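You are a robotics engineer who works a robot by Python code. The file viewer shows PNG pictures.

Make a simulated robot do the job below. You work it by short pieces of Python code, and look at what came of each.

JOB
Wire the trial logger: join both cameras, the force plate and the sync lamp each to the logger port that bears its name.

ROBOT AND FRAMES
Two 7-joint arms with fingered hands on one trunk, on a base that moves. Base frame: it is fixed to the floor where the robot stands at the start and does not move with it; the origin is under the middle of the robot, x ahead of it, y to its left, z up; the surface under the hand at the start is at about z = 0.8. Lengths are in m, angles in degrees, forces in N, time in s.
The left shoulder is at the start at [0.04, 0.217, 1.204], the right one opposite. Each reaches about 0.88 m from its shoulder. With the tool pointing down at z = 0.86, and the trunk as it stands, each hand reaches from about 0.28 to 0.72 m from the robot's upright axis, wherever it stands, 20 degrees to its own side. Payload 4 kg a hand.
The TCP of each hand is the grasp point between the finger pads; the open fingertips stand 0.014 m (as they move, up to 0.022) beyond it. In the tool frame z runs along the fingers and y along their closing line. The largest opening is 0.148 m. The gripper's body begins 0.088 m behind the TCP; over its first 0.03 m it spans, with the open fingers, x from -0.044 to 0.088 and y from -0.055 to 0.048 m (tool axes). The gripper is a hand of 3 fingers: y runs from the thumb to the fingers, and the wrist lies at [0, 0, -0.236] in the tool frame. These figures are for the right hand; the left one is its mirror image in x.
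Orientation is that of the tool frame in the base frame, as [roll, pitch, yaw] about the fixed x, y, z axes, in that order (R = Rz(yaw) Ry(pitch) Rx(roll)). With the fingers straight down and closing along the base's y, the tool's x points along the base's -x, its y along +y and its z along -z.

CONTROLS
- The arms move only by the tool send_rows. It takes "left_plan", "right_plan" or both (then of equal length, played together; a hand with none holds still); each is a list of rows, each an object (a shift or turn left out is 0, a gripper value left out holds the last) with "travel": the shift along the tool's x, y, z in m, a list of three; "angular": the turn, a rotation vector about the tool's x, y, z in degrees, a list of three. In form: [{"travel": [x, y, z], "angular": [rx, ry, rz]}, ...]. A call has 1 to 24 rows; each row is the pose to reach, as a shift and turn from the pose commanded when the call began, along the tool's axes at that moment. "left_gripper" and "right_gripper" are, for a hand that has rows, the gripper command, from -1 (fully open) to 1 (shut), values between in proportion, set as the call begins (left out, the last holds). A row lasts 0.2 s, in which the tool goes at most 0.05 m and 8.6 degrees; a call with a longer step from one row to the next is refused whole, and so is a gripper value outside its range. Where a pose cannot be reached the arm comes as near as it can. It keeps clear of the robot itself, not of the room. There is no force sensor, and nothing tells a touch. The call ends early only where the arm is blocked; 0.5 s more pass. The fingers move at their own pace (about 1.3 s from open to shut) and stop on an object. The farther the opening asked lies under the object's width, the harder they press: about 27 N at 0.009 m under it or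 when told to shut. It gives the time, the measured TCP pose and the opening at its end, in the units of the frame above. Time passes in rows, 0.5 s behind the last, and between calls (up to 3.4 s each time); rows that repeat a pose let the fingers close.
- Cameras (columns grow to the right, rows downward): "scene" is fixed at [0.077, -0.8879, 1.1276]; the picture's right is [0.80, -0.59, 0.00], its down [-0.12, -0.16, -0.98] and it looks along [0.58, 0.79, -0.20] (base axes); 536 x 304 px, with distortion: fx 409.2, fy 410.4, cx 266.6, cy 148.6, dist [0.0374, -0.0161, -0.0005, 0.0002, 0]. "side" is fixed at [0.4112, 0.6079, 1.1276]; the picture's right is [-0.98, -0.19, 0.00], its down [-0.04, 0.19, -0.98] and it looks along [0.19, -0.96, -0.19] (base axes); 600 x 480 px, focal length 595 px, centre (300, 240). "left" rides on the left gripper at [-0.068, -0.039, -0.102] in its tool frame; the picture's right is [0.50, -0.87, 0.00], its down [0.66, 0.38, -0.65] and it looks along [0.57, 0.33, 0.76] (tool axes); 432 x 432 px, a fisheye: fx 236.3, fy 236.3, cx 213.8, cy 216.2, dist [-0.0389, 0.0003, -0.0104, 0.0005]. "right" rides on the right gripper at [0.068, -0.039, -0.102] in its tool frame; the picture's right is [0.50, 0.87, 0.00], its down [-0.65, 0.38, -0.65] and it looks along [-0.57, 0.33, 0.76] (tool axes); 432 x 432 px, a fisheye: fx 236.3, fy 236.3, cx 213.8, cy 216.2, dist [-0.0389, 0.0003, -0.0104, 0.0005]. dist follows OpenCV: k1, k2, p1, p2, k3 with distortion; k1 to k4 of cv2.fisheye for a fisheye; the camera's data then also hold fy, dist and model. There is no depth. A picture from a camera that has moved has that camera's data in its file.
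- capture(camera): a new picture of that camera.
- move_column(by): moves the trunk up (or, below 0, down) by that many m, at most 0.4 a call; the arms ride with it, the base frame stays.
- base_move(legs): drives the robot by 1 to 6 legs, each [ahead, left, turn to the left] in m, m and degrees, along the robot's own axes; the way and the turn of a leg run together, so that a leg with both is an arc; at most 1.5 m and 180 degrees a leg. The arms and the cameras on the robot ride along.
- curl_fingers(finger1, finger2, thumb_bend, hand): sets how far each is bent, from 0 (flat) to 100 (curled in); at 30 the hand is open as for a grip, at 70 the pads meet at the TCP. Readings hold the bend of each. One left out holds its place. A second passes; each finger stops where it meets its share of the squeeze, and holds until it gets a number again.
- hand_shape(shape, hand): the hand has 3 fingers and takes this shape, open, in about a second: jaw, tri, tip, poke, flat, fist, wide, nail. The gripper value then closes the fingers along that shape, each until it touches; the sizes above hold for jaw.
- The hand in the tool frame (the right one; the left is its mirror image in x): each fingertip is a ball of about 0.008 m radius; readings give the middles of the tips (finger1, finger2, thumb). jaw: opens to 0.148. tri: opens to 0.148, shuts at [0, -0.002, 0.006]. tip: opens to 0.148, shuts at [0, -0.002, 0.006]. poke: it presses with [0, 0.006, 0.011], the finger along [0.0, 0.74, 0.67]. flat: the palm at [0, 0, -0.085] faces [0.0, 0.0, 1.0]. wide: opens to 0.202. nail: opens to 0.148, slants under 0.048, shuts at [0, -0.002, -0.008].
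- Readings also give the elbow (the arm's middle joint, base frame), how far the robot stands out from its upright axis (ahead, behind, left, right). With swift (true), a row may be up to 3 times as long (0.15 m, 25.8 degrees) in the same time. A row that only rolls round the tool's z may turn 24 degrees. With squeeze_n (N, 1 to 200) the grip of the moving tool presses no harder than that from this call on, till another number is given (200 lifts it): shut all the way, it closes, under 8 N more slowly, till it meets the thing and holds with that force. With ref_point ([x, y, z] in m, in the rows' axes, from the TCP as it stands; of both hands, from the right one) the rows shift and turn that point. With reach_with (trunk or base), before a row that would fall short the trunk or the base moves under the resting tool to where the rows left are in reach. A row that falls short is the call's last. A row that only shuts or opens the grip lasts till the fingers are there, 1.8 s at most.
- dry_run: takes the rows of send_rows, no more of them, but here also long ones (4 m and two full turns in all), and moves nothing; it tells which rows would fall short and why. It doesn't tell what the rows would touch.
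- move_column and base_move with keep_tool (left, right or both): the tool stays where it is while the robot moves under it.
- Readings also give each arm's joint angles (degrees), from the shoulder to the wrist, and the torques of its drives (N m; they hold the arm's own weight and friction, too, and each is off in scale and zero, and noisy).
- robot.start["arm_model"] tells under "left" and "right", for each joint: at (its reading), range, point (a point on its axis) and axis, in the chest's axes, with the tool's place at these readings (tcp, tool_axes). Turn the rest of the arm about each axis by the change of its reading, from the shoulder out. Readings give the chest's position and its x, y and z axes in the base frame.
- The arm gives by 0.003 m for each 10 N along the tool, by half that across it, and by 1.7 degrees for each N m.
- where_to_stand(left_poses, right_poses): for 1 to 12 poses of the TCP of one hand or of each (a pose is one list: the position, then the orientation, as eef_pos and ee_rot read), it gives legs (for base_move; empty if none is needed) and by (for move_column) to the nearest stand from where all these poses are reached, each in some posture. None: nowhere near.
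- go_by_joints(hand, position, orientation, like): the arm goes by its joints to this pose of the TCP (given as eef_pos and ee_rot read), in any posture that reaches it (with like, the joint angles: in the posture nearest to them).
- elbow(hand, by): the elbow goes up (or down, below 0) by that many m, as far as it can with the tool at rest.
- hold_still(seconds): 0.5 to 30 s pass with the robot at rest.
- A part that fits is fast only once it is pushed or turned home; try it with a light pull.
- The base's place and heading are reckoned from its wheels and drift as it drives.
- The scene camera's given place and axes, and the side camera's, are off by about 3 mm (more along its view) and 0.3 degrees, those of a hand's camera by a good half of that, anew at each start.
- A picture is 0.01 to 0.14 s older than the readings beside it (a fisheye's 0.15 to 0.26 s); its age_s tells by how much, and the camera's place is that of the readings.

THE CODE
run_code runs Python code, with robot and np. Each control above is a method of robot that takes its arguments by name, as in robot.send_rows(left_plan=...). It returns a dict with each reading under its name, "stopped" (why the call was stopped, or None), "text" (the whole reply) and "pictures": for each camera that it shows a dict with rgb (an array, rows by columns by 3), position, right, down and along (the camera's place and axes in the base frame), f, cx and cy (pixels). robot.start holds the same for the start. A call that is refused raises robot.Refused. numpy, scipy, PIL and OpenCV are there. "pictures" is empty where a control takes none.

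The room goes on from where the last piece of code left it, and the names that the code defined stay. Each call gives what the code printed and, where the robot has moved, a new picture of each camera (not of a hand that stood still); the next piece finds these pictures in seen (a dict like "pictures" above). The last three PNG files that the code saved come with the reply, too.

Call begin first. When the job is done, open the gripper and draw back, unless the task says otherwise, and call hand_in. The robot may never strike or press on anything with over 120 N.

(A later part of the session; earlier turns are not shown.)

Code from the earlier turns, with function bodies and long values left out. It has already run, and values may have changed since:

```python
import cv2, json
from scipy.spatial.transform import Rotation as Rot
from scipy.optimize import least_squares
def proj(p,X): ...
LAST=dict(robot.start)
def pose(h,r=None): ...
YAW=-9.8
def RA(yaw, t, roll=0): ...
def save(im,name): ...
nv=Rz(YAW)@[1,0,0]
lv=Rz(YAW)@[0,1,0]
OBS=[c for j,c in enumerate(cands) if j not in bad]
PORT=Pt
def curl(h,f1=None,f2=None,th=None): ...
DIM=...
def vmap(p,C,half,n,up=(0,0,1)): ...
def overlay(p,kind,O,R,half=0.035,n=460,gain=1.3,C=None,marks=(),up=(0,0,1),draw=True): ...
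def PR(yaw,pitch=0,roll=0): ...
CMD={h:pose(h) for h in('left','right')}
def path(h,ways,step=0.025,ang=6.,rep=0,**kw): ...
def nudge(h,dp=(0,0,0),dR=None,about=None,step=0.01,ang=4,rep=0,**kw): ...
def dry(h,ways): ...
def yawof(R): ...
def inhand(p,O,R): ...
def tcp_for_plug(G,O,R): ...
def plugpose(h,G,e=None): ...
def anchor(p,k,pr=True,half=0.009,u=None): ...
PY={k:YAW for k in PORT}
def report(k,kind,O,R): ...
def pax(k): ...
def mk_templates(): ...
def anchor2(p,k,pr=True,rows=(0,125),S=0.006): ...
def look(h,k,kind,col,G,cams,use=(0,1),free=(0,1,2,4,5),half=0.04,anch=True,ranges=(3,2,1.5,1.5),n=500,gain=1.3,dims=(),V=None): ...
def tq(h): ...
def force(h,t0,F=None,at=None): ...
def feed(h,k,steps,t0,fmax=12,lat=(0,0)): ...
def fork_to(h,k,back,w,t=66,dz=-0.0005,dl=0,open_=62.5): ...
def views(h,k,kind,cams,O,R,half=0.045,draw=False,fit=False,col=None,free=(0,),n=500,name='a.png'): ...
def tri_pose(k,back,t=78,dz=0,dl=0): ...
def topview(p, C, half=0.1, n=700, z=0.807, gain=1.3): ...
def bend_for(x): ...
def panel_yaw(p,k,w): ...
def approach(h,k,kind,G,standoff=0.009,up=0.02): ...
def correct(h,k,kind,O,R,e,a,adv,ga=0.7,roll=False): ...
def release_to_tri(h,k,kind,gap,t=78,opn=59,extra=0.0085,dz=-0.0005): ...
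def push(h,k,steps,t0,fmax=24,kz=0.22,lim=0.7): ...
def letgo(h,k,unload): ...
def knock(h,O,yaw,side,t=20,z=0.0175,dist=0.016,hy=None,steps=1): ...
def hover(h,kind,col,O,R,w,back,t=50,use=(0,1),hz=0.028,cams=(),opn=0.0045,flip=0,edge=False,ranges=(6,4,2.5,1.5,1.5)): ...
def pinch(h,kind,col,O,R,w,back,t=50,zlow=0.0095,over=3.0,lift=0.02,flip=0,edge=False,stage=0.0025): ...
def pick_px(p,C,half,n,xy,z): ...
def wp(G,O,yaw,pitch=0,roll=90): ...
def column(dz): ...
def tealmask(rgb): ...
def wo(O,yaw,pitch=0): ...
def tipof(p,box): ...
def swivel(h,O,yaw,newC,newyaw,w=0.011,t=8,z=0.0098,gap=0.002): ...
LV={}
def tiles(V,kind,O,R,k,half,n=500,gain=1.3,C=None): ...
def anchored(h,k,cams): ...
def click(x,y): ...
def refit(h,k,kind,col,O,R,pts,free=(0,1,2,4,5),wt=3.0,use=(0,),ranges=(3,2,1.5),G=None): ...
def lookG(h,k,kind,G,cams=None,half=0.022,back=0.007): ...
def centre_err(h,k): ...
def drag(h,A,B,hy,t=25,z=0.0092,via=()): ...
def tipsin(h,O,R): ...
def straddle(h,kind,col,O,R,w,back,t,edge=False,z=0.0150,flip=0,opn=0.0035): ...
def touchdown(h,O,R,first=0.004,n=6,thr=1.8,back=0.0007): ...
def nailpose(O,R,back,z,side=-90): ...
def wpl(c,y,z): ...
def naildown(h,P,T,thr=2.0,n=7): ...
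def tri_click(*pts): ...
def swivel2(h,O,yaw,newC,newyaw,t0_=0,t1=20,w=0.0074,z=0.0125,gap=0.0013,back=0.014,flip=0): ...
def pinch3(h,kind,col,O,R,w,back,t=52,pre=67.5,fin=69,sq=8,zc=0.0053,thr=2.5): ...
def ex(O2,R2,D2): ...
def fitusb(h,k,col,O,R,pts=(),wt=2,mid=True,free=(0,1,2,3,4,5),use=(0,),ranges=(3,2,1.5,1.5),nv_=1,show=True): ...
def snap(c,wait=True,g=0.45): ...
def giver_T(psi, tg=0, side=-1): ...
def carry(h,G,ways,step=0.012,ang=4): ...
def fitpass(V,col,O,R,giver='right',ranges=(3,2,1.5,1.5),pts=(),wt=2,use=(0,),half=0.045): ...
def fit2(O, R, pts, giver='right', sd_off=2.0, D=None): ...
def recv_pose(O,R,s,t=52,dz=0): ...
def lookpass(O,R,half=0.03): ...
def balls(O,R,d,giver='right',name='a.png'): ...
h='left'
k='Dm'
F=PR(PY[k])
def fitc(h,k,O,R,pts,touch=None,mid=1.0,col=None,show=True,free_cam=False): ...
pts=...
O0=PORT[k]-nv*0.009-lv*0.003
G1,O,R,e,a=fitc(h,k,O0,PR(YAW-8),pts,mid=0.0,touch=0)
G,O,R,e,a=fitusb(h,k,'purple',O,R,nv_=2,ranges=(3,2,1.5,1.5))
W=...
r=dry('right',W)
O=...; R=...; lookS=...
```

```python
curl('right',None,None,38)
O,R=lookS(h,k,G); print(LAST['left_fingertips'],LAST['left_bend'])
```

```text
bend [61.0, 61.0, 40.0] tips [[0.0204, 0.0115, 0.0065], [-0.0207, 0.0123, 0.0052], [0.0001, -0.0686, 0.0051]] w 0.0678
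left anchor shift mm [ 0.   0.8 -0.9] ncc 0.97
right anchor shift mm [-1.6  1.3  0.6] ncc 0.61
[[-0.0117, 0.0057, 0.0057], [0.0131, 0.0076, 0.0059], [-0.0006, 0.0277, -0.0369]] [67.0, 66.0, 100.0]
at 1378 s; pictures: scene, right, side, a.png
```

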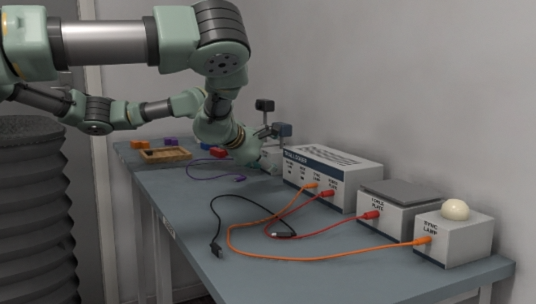

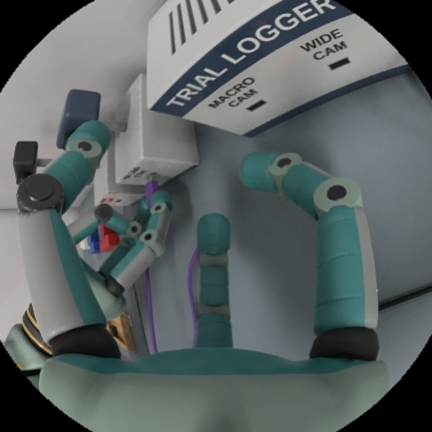

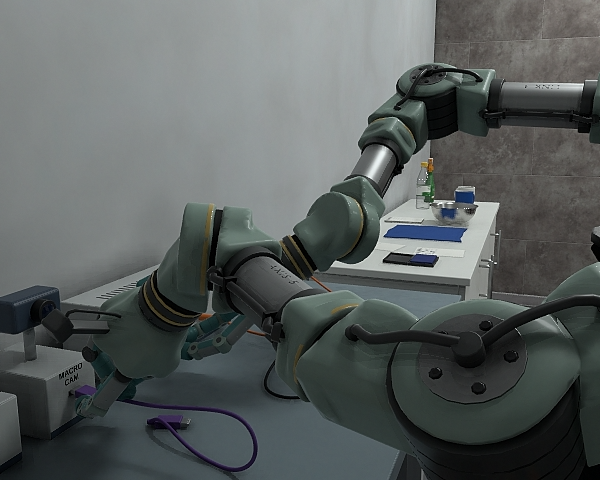

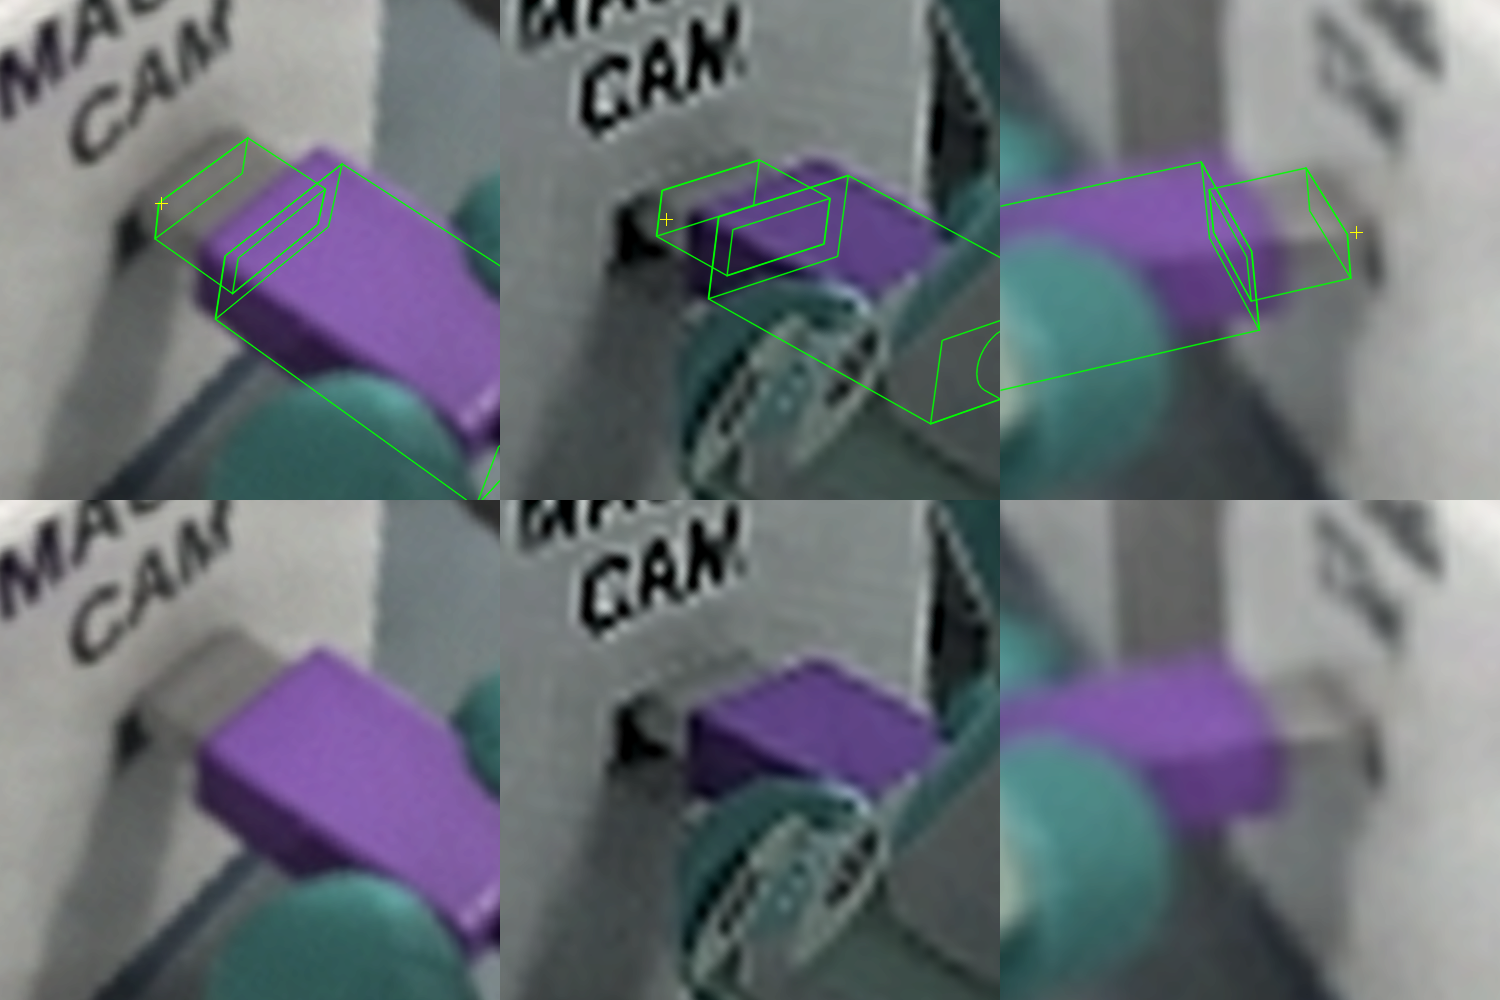

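```python
pts=[((322,645),(0,-8,4)),((198,748),(0,8,4)),((197,800),(0,8,-4)),((458,917),(-27.5,8,4)),((817,657),(0,-8,4)),((688,713),(0,8,4)),((1220,648),(0,8,4)),((1282,745),(0,-8,4)),((1287,810),(0,-8,-4))]
G,O,R,e,a=fitc(h,k,O,R,pts,mid=0.3,show=False)
G,O,R,e,a=fitusb(h,k,'purple',O,R,nv_=3,mid=False,pts=pts,wt=1,ranges=(1.5,1.5))
```

```text
res px [ 0.2 -0.5  1.1 -0.3 -0.6 -0.3 -0.3  0.3  0.8 -0.1  0.3 -0.4  0.8 -1.1 -0.8  0.2  0.7  0.6] pinch in plug [-19.6   1.3  -2.3] sd [0.3 0.4 0.4 2.  1.5 1. ]
tip (ahead,left,up) mm [-0.89 -2.25  2.18] yaw,pitch(down+),roll [-5.3 -1.3 -0.8]
O [0.7578 0.0611 0.843 ] ypr [-13.2  -5.7   1.9] {} n [57, 19, 24] med 0.19 sd [0.11 0.18 0.2  1.47 1.38 1.12]
res [ 0.1 -0.4  1.2  0.6 -0.2 -0.6 -1.9  1.6  0.8 -0.1  0.7 -1.   0.1 -0.3 -1.   0.5  0.2  0.3] pinch centre in plug [-19.5   1.5  -1.4]
tip (ahead,left,up) mm [-1.11 -1.6   3.41] yaw,pitch(down+),roll [-3.4 -5.7  1.9]
at 1378 s; pictures: a.png
```

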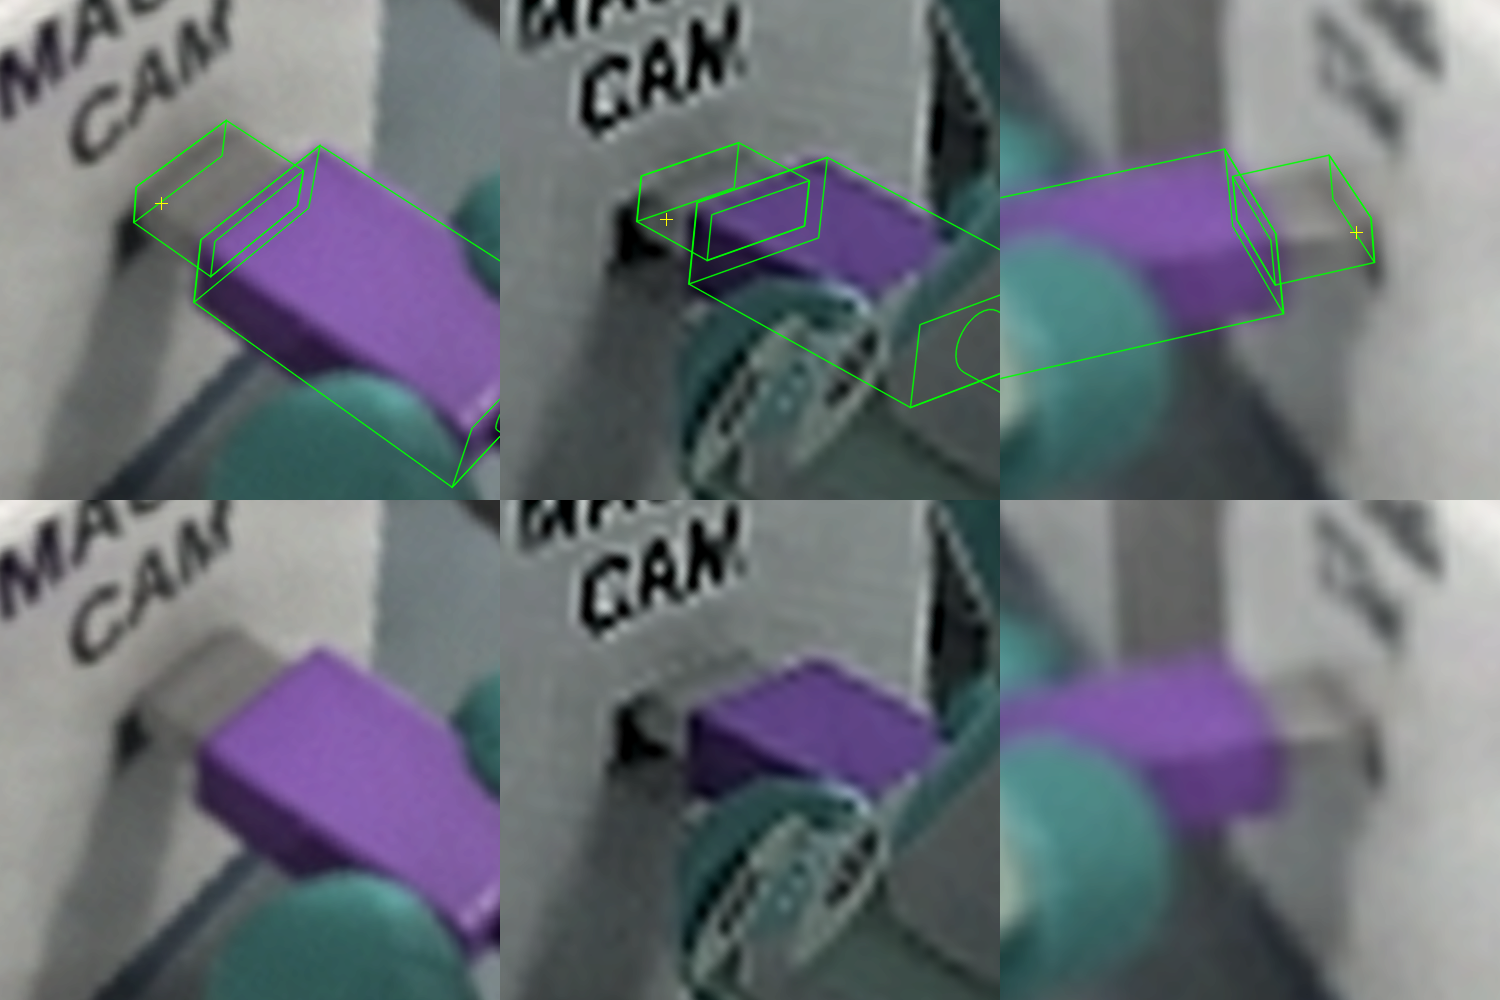

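```python
correct(h,k,'usb',O,R,np.array([0,-0.0021,0.0025]),np.array([-4.5,-3.0,0]),-0.0005,ga=0.9)
O,R=lookS(h,k,G)
G,O,R,e,a=fitusb(h,k,'purple',O,R,nv_=3,mid=False,ranges=(2,1.5,1.5))
```

```text
left cmd [0.7399 0.0674 0.8483] read-cmd [ 1.6 -0.2 -0.5] [-0.1 -0.3  0.1]
left anchor shift mm [-0.1  1.1 -1.3] ncc 0.97
right anchor shift mm [-1.6  1.3  0.6] ncc 0.61
O [0.758  0.0625 0.8405] ypr [-9.9 -1.3  1.1] {} n [57, 19, 22] med 0.13 sd [0.11 0.19 0.23 1.27 1.7  1.18]
res [] pinch centre in plug [-19.5   1.3  -1.8]
tip (ahead,left,up) mm [-1.13  0.32  0.2 ] yaw,pitch(down+),roll [-0.1 -1.3  1.1]
at 1383 s; pictures: scene, left, side, a.png
```

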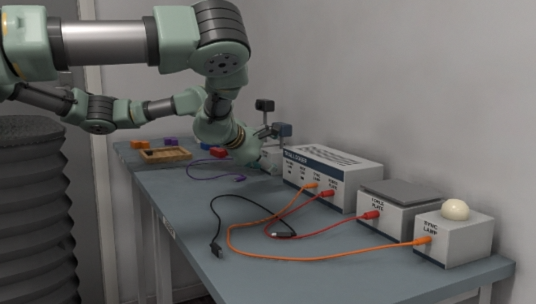

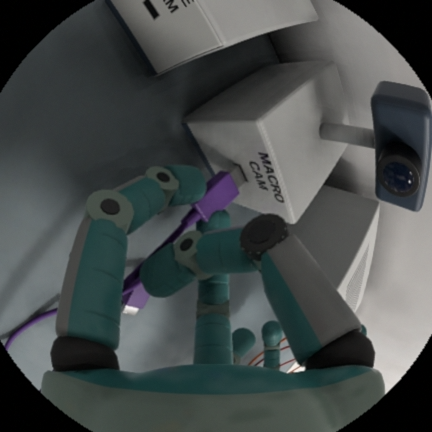

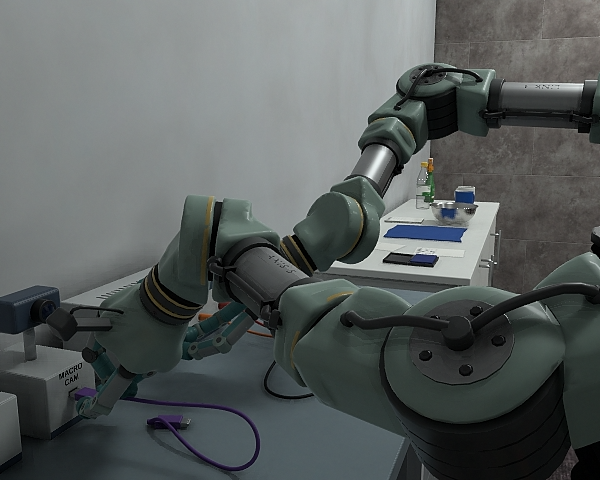

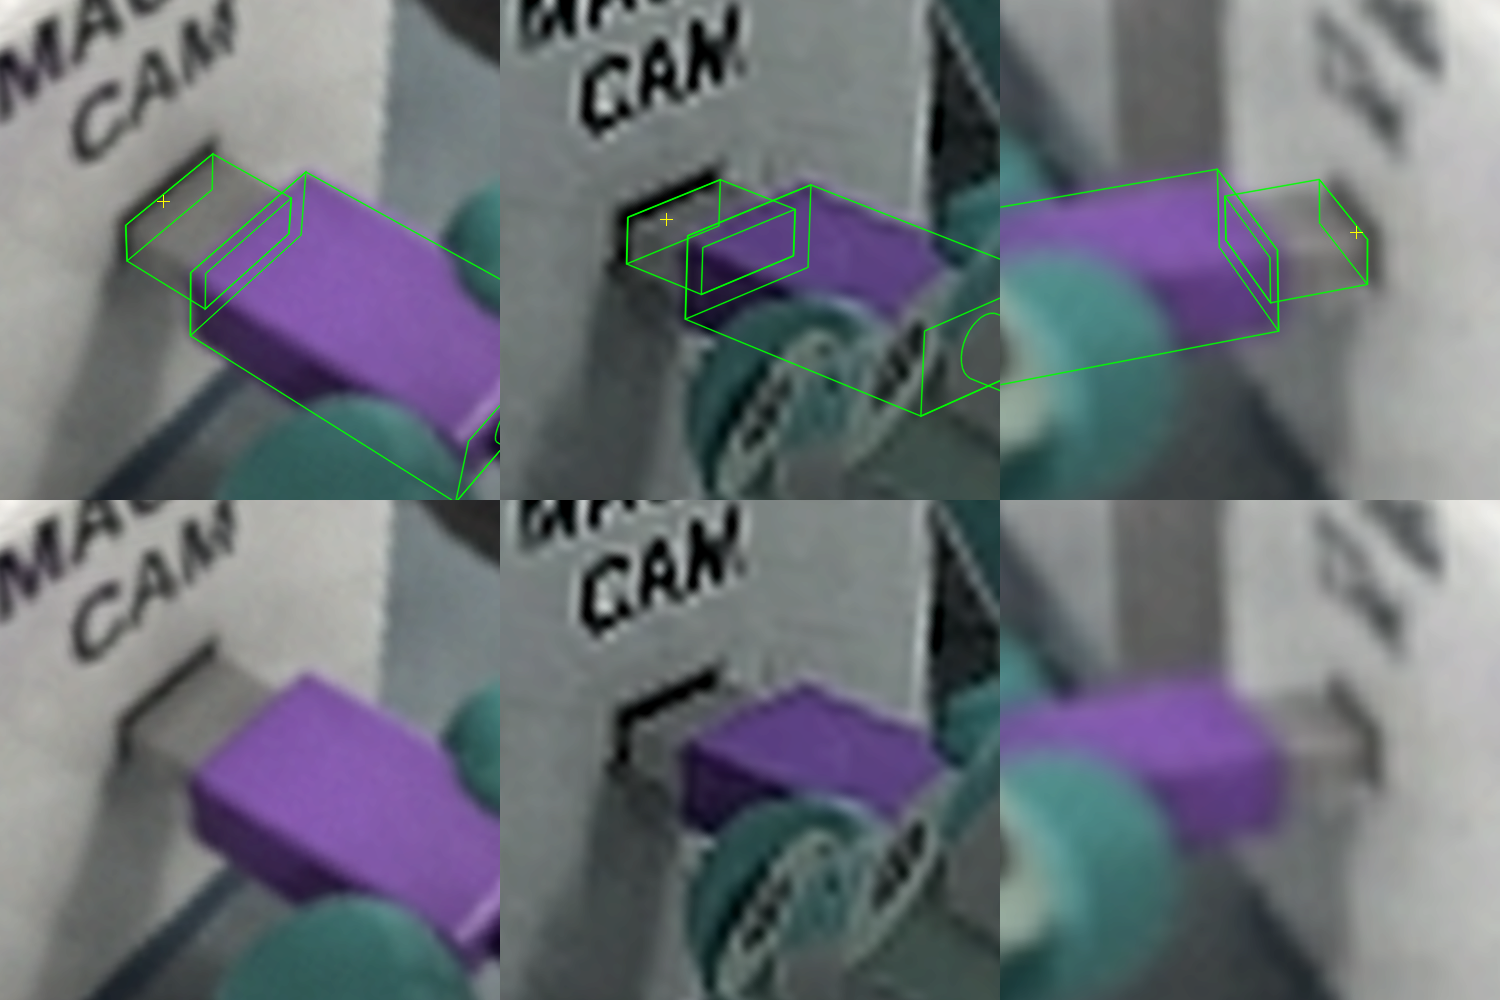

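```python
t0=tq(h)
feed(h,k,[1.3,1.2,1.2],t0,fmax=5)
O,R=lookS(h,k,G)
G,O,R,e,a=fitusb(h,k,'purple',O,R,nv_=3,mid=False,ranges=(3,2,1.5,1.5))
```

```text
fed 1.3 F [-2.4  0.8  0.8] read-cmd [ 0.7  1.4 -0.3] [67.0, 66.0, 100.0]
fed 2.5 F [-2.9  0.7  0.1] read-cmd [-0.3 -0.1 -0.2] [67.0, 66.0, 100.0]
fed 3.7 F [-3.3  0.5  0.2] read-cmd [-0.2 -1.2 -0.9] [67.0, 66.0, 100.0]
left anchor shift mm [-0.7  1.2 -1.6] ncc 0.97
right label not matched 0.5922544
O [0.76   0.0612 0.8398] ypr [-9.9 -3.9  1.1] {} n [57, 20, 16] med 0.15 sd [0.12 0.19 0.25 1.44 1.85 1.31]
res [] pinch centre in plug [-19.8   2.3  -1.2]
tip (ahead,left,up) mm [ 1.05 -0.65 -0.1 ] yaw,pitch(down+),roll [-0.1 -3.9  1.1]
at 1385 s; pictures: scene, side, a.png
```

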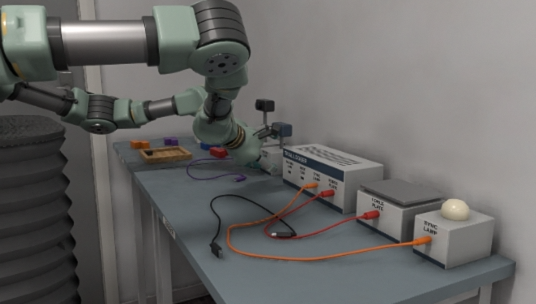

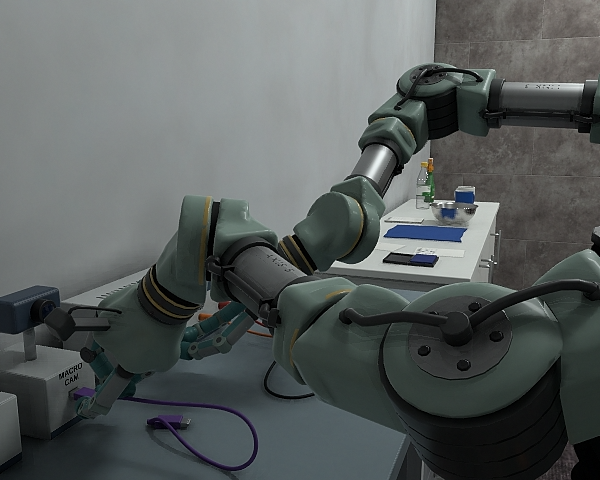

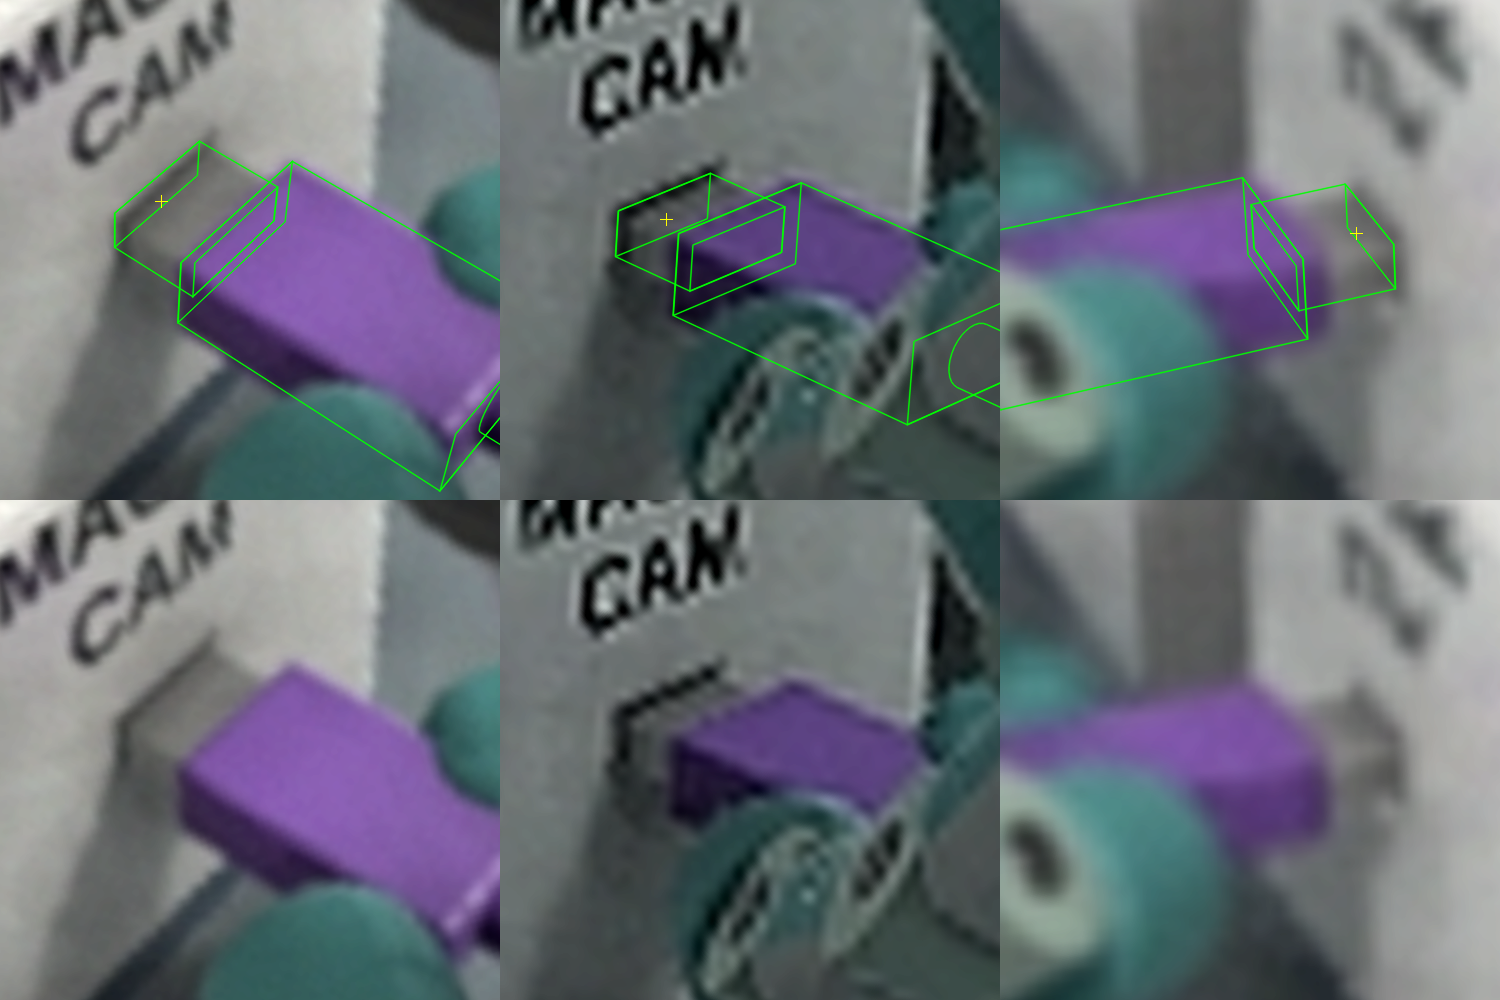

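```python
RSH=np.array([-1.6,1.3,0.6])*1e-3
def lookS(h,k,G,cams=('side','right'),half=0.022,back=0.01):
    V=anchored(h,k,[h]+[c for c in cams if c not in CMD])
    for c in cams:
        if c in CMD:
            q=snap(c,wait=False,g=0.3); V.append(dict(q,position=q['position']+RSH) if RSH is not None else anchor2(q,k))
    O,R=plugpose(h,G,V[0]['tcp']); tiles(V,'usb',O,R,k,half,C=PORT[k]-back*nv,gain=1.6); return O,R
feed(h,k,[1.2,1.2,1.2],t0,fmax=7,lat=(0,0.35))
O,R=lookS(h,k,G)
G,O,R,e,a=fitusb(h,k,'purple',O-nv*0.001,R,nv_=3,mid=False,ranges=(3,2,1.5,1.5))
```

```text
fed 1.2 F [-3.8  0.4  0. ] read-cmd [-0.6  0.2 -0.2] [67.0, 66.0, 100.0]
fed 2.4 F [-5.3  0.5  0.2] read-cmd [-1.2 -0.2 -1.3] [67.0, 66.0, 100.0]
fed 3.6 F [-6.9  0.8 -0. ] read-cmd [-1.9  0.2 -0.3] [67.0, 66.0, 100.0]
left anchor shift mm [-1.   0.9 -1.5] ncc 0.96
O [0.7608 0.0617 0.8407] ypr [-9.2 -3.7  4. ] {} n [54, 18, 22] med 0.13 sd [0.11 0.22 0.26 1.49 1.85 1.2 ]
res [] pinch centre in plug [-18.1   1.   -1.8]
tip (ahead,left,up) mm [1.73 0.1  0.73] yaw,pitch(down+),roll [ 0.6 -3.7  4. ]
at 1387 s; pictures: scene, side, a.png
```

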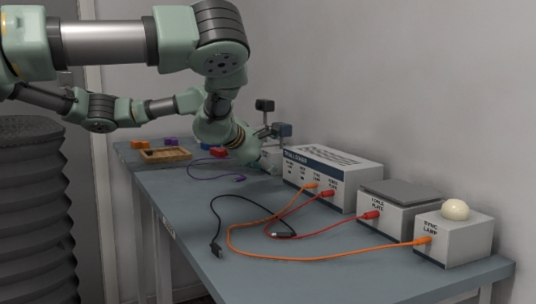

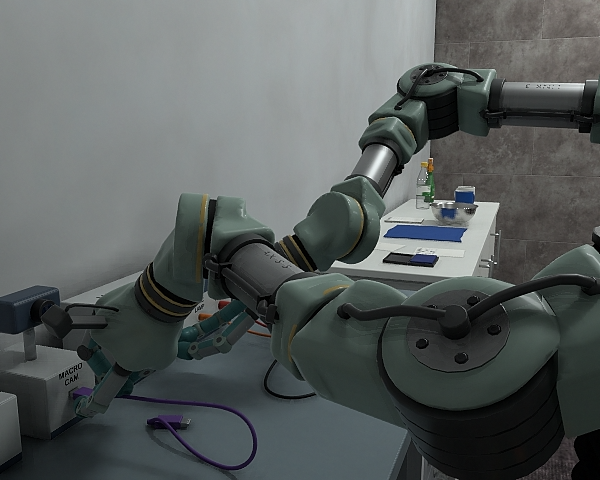

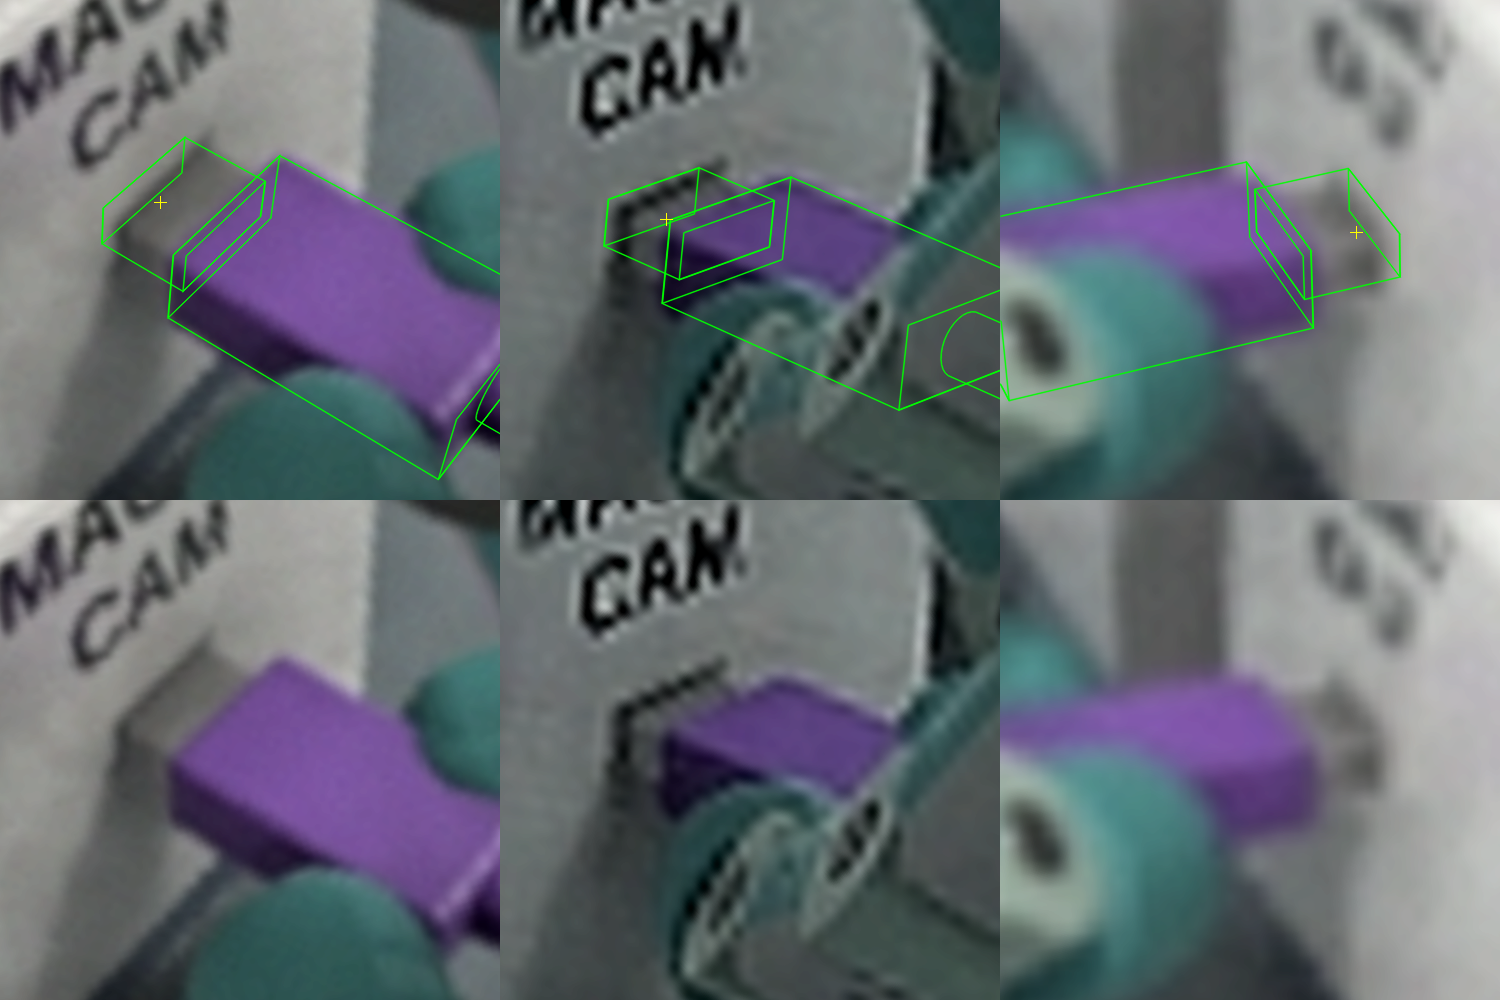

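```python
LV['half']=0.022
pts=[((283,655),(0,-8,4)),((169,764),(0,8,4)),((171,816),(0,8,-4)),((434,916),(-27.5,8,4)),((785,676),(0,-8,4)),((661,737),(0,8,4)),((664,813),(0,8,-4)),((1255,675),(0,8,4)),((1312,755),(0,-8,4)),((1317,822),(0,-8,-4))]
G,O,R,e,a=fitc(h,k,O,R,pts,mid=0.0)
V=LV['V']
save(np.hstack([overlay(q,'usb',O,R,0.035,600,C=O-0.012*nv,gain=1.8) for q in V]),'b.png')
```

```text
res px [ 0.4 -0.3  0.8 -0.4 -0.5 -0.1 -0.4  0.2  0.6 -0.1  0.1 -0.5  0.2  0.1  0.1 -0.3 -0.3 -0.1  1.   0.6] pinch in plug [-18.2   0.8  -2.4] sd [0.2 0.3 0.3 1.6 1.5 0.9]
tip (ahead,left,up) mm [ 2.   -1.07 -0.83] yaw,pitch(down+),roll [-2.8  1.1 -1.4]
at 1387 s; pictures: a.png, b.png
```

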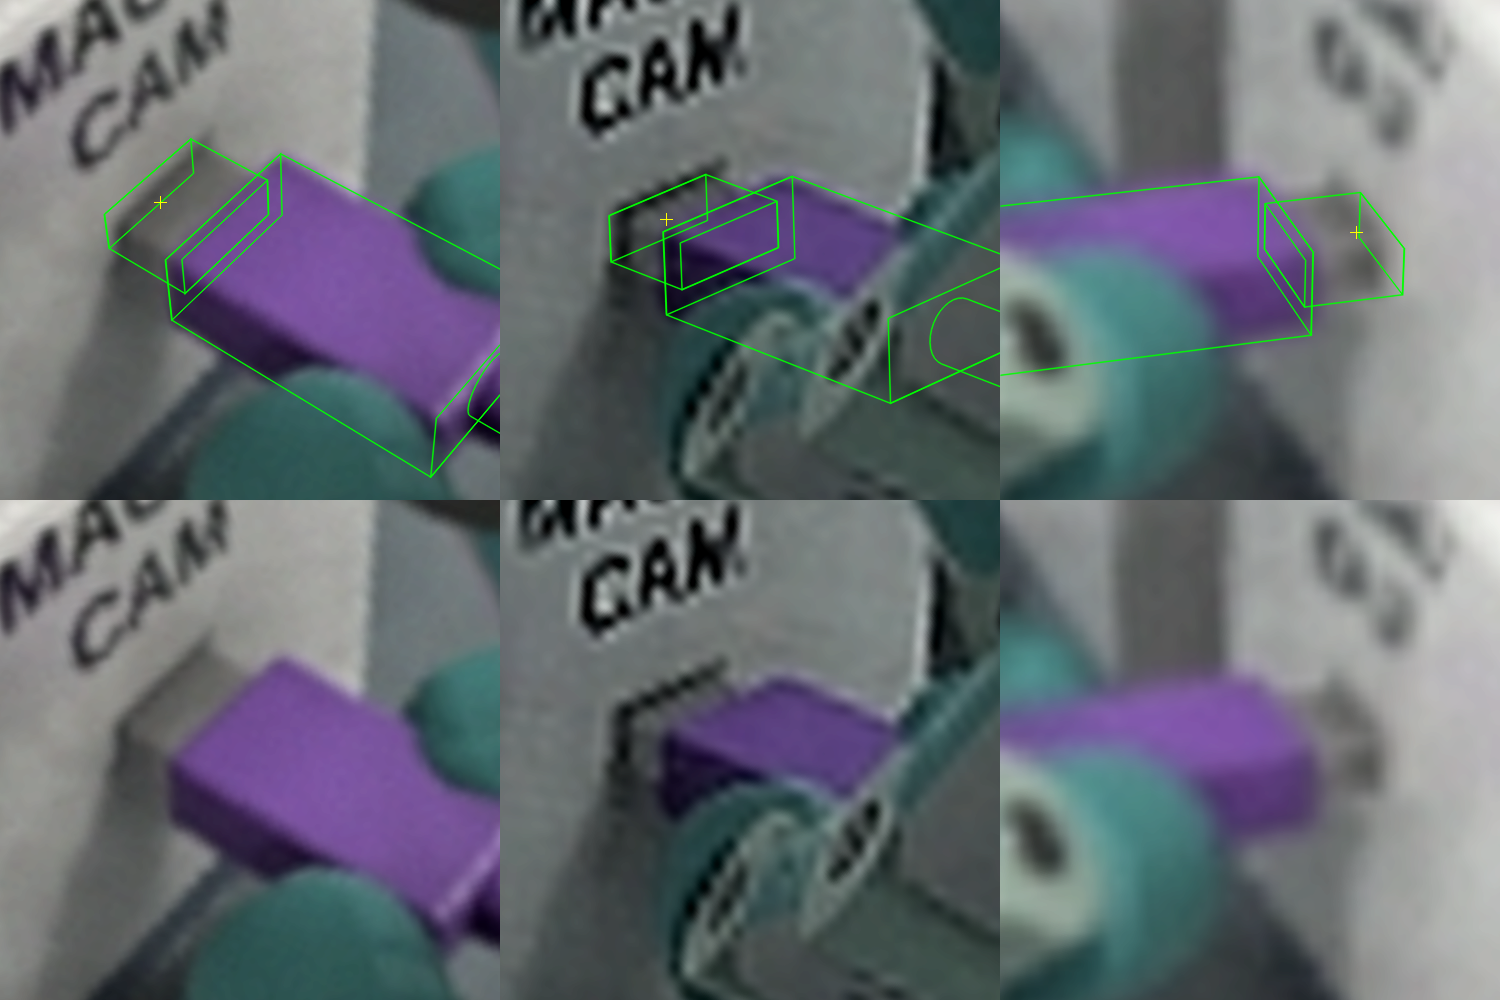

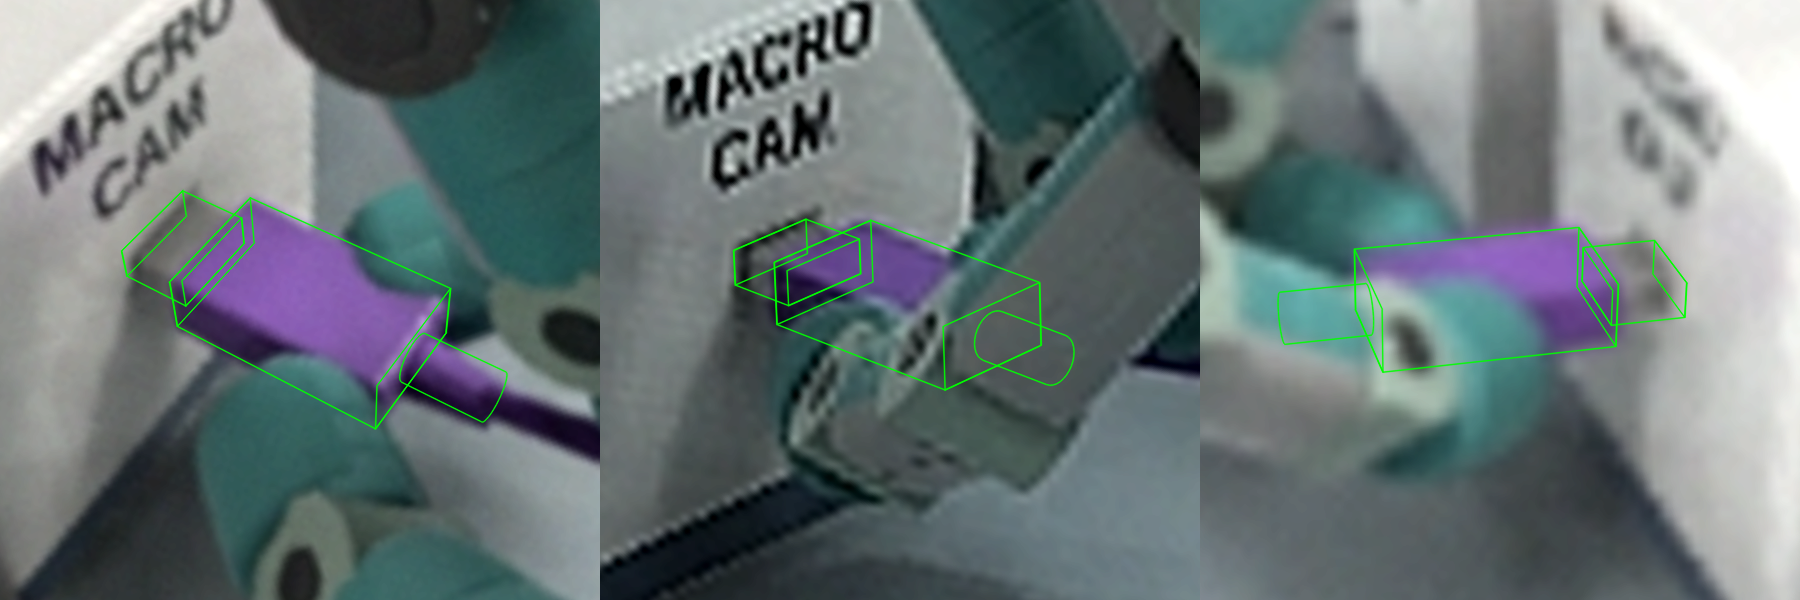

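```python
Pt,Tt=LV['V'][0]['tcp']; print(np.round((Pt+np.array(LAST['left_fingertips'])@Tt.T-O)@R*1000,1)); print(np.round(F.T@Tt,3)); print(LAST['left_fingertips'],LAST['left_bend'],np.round(force(h,t0,F),1))
LV['half']=0.035; LV['n']=600; LV['C']=O-0.012*nv
V=LV['V']; X=Pt+np.array(LAST['left_fingertips'][:2])@Tt.T; out=[]
for q in V:
    im=overlay(q,'usb',O,R,0.035,600,C=LV['C'],gain=1.8,marks=X,draw=False); f,_=vmap(q,LV['C'],0.035,600); L=np.linalg.norm(LV['C']-q['position'])
    for x in X:
        u=f(x)[0]; cv2.circle(im,(int(u[0]),int(u[1])),int(0.008/0.035*300*L/np.linalg.norm(x-q['position'])),(255,255,0),1)
    out.append(im)
save(np.hstack(out),'a.png')
```

```text
[[-18.8  13.   -2.7]
 [-17.6 -11.4  -2. ]
 [-63.4  -1.6  15.9]]
[[ 0.042 -0.743  0.667]
 [-0.995 -0.089 -0.036]
 [ 0.086 -0.663 -0.744]]
[[-0.0113, 0.0077, 0.0062], [0.0131, 0.0089, 0.0062], [0.0004, 0.0289, -0.0381]] [67.0, 66.0, 100.0] [-6.6  0.5  0. ]
at 1387 s; pictures: a.png
```

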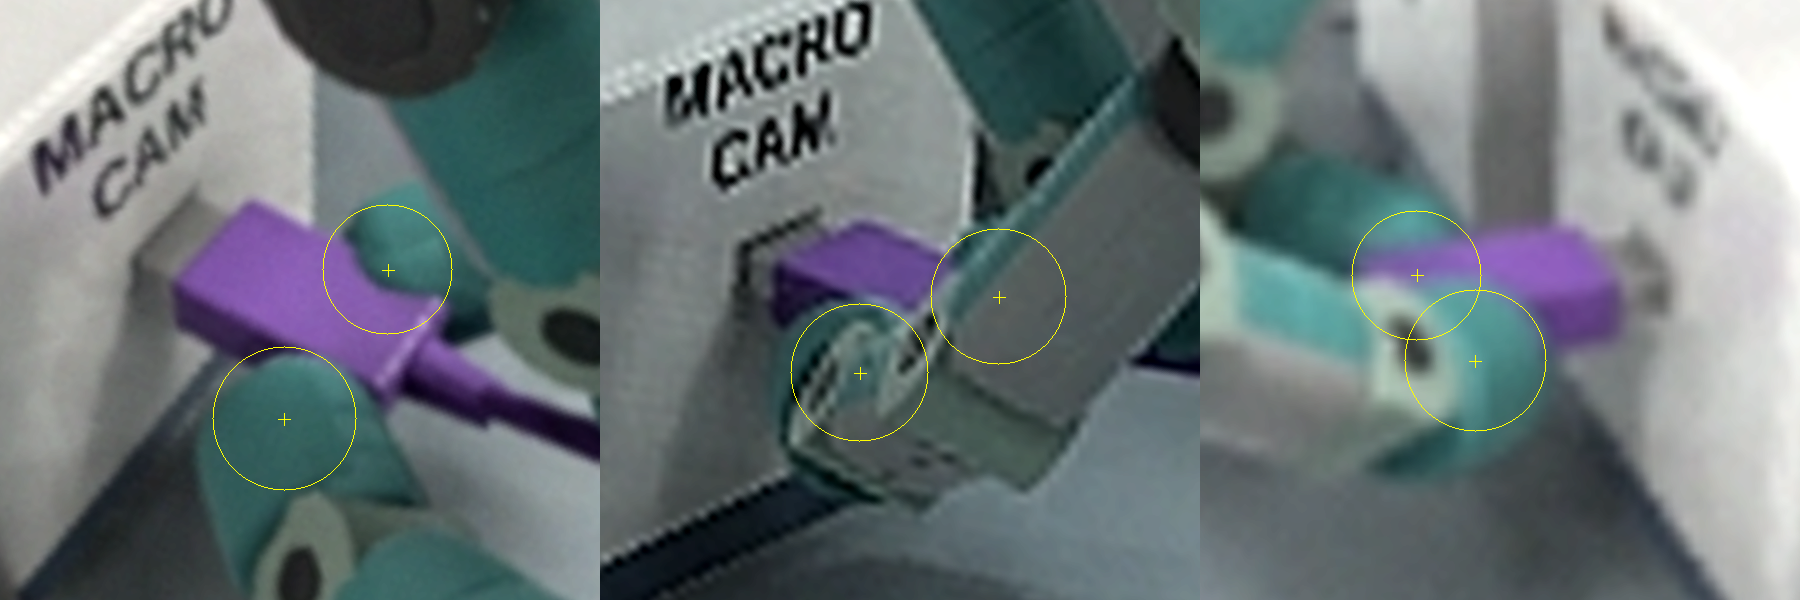

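```python
def wig(h,k,seq,t0,adv=0.0):
    F=PR(PY[k])
    for ax,dg in seq:
        nudge(h,F[:,0]*adv*1e-3,Rot.from_rotvec(F[:,ax]*np.radians(dg)).as_matrix(),about=PORT[k],free=False,pr=False,ang=2)
        print('xyz'[ax],dg,'F',np.round(force(h,t0,F),1),'read-cmd',np.round(F.T@(pose(h)[0]-CMD[h][0])*1000,1),LAST[h+'_bend'])
wig(h,k,[(0,4),(2,2.5),(1,3),(1,-6),(1,3)],t0,adv=0.2)
O0,R0=O,R
O,R=lookS(h,k,G)
G,O,R,e,a=fitusb(h,k,'purple',O0,R0,nv_=3,mid=False,ranges=(3,2,1.5,1.5))
```

```text
x 4 F [-4.5  0.3 -0.4] read-cmd [-1.8  0.7 -0.4] [67.0, 66.0, 100.0]
z 2.5 F [-3.9 -0.2 -1.2] read-cmd [-1.8  1.6 -0.5] [67.0, 66.0, 100.0]
y 3 F [-4.2  0.4 -0.7] read-cmd [-1.7 -0.7  0.4] [67.0, 66.0, 100.0]
y -6 F [-5.2  0.7 -0. ] read-cmd [-0.8  0.3 -0. ] [67.0, 66.0, 100.0]
y 3 F [-5.  -0.2 -0.7] read-cmd [-0.5  0.2 -0.4] [67.0, 66.0, 100.0]
left anchor shift mm [-0.9  1.6 -1.9] ncc 0.90
O [0.7618 0.0616 0.8405] ypr [-8.8 -4.4  6.5] {} n [54, 20, 22] med 0.17 sd [0.12 0.21 0.26 1.48 1.86 1.25]
res [] pinch centre in plug [-17.9   0.8  -1.7]
tip (ahead,left,up) mm [2.72 0.23 0.66] yaw,pitch(down+),roll [ 1.  -4.4  6.5]
at 1392 s; pictures: scene, left, side, a.png
```

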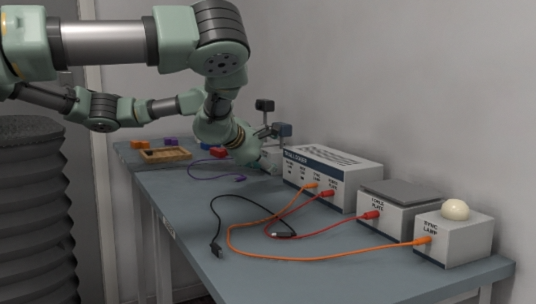

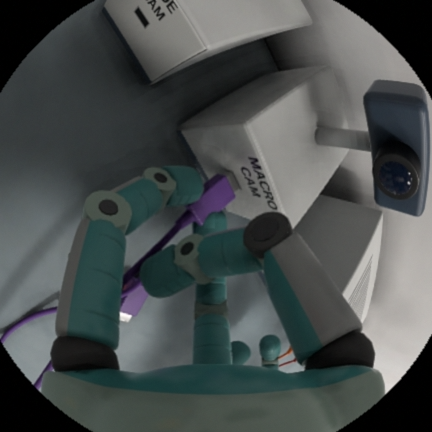

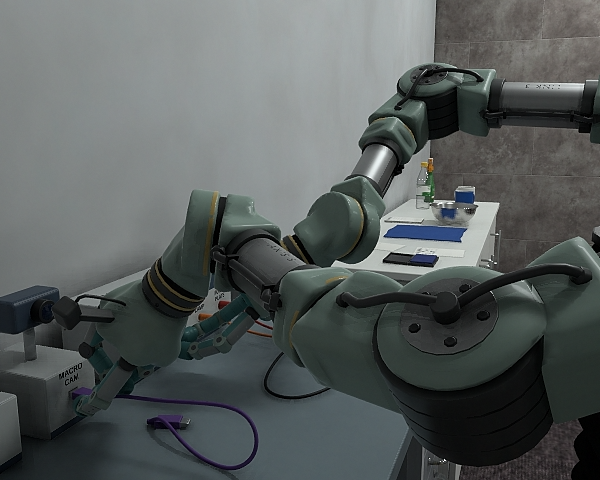

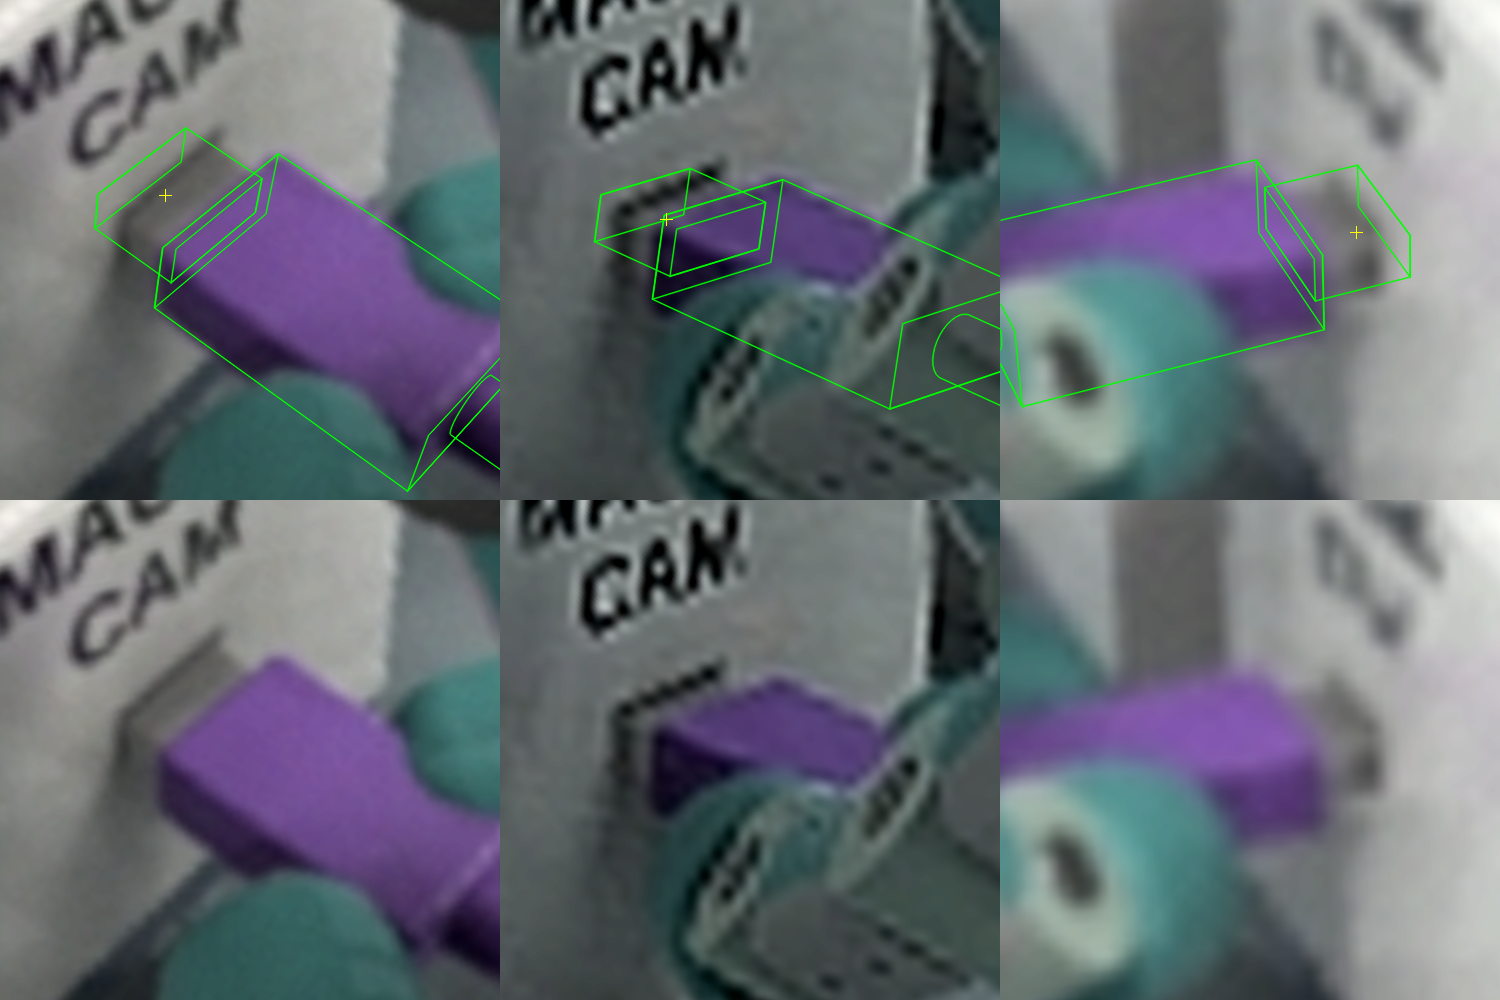

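```python
wig(h,k,[(0,-2),(1,2),(0,2),(1,-2),(0,-1.5)],t0,adv=0.9)
O0,R0=O+nv*0.002,R
O,R=lookS(h,k,G)
G,O,R,e,a=fitusb(h,k,'purple',O0,R0,nv_=3,mid=False,ranges=(3,2,1.5,1.5))
```

```text
x -2 F [-8.1  0.4 -0.1] read-cmd [-1.2  1.5 -0.9] [67.0, 66.0, 100.0]
y 2 F [-6.   0.3 -0.8] read-cmd [-0.8  0.8  0.3] [67.0, 66.0, 100.0]
x 2 F [-7.3  0.3 -0.8] read-cmd [-1.1  0.3 -0.1] [66.0, 66.0, 100.0]
y -2 F [-7.5 -0.1  0.1] read-cmd [-1.8  0.2  0.1] [66.0, 66.0, 100.0]
x -1.5 F [-8.1  0.1 -0.2] read-cmd [-1.8  1.5 -0.4] [66.0, 66.0, 100.0]
left anchor shift mm [-1.3  1.3 -2. ] ncc 0.84
O [0.7624 0.0615 0.8401] ypr [-9.7 -5.2  5.4] {} n [48, 17, 19] med 0.12 sd [0.11 0.18 0.26 1.55 1.94 1.09]
res [] pinch centre in plug [-15.2   1.   -2.4]
tip (ahead,left,up) mm [3.34 0.06 0.37] yaw,pitch(down+),roll [ 0.1 -5.2  5.4]
at 1396 s; pictures: scene, left, side, a.png
```

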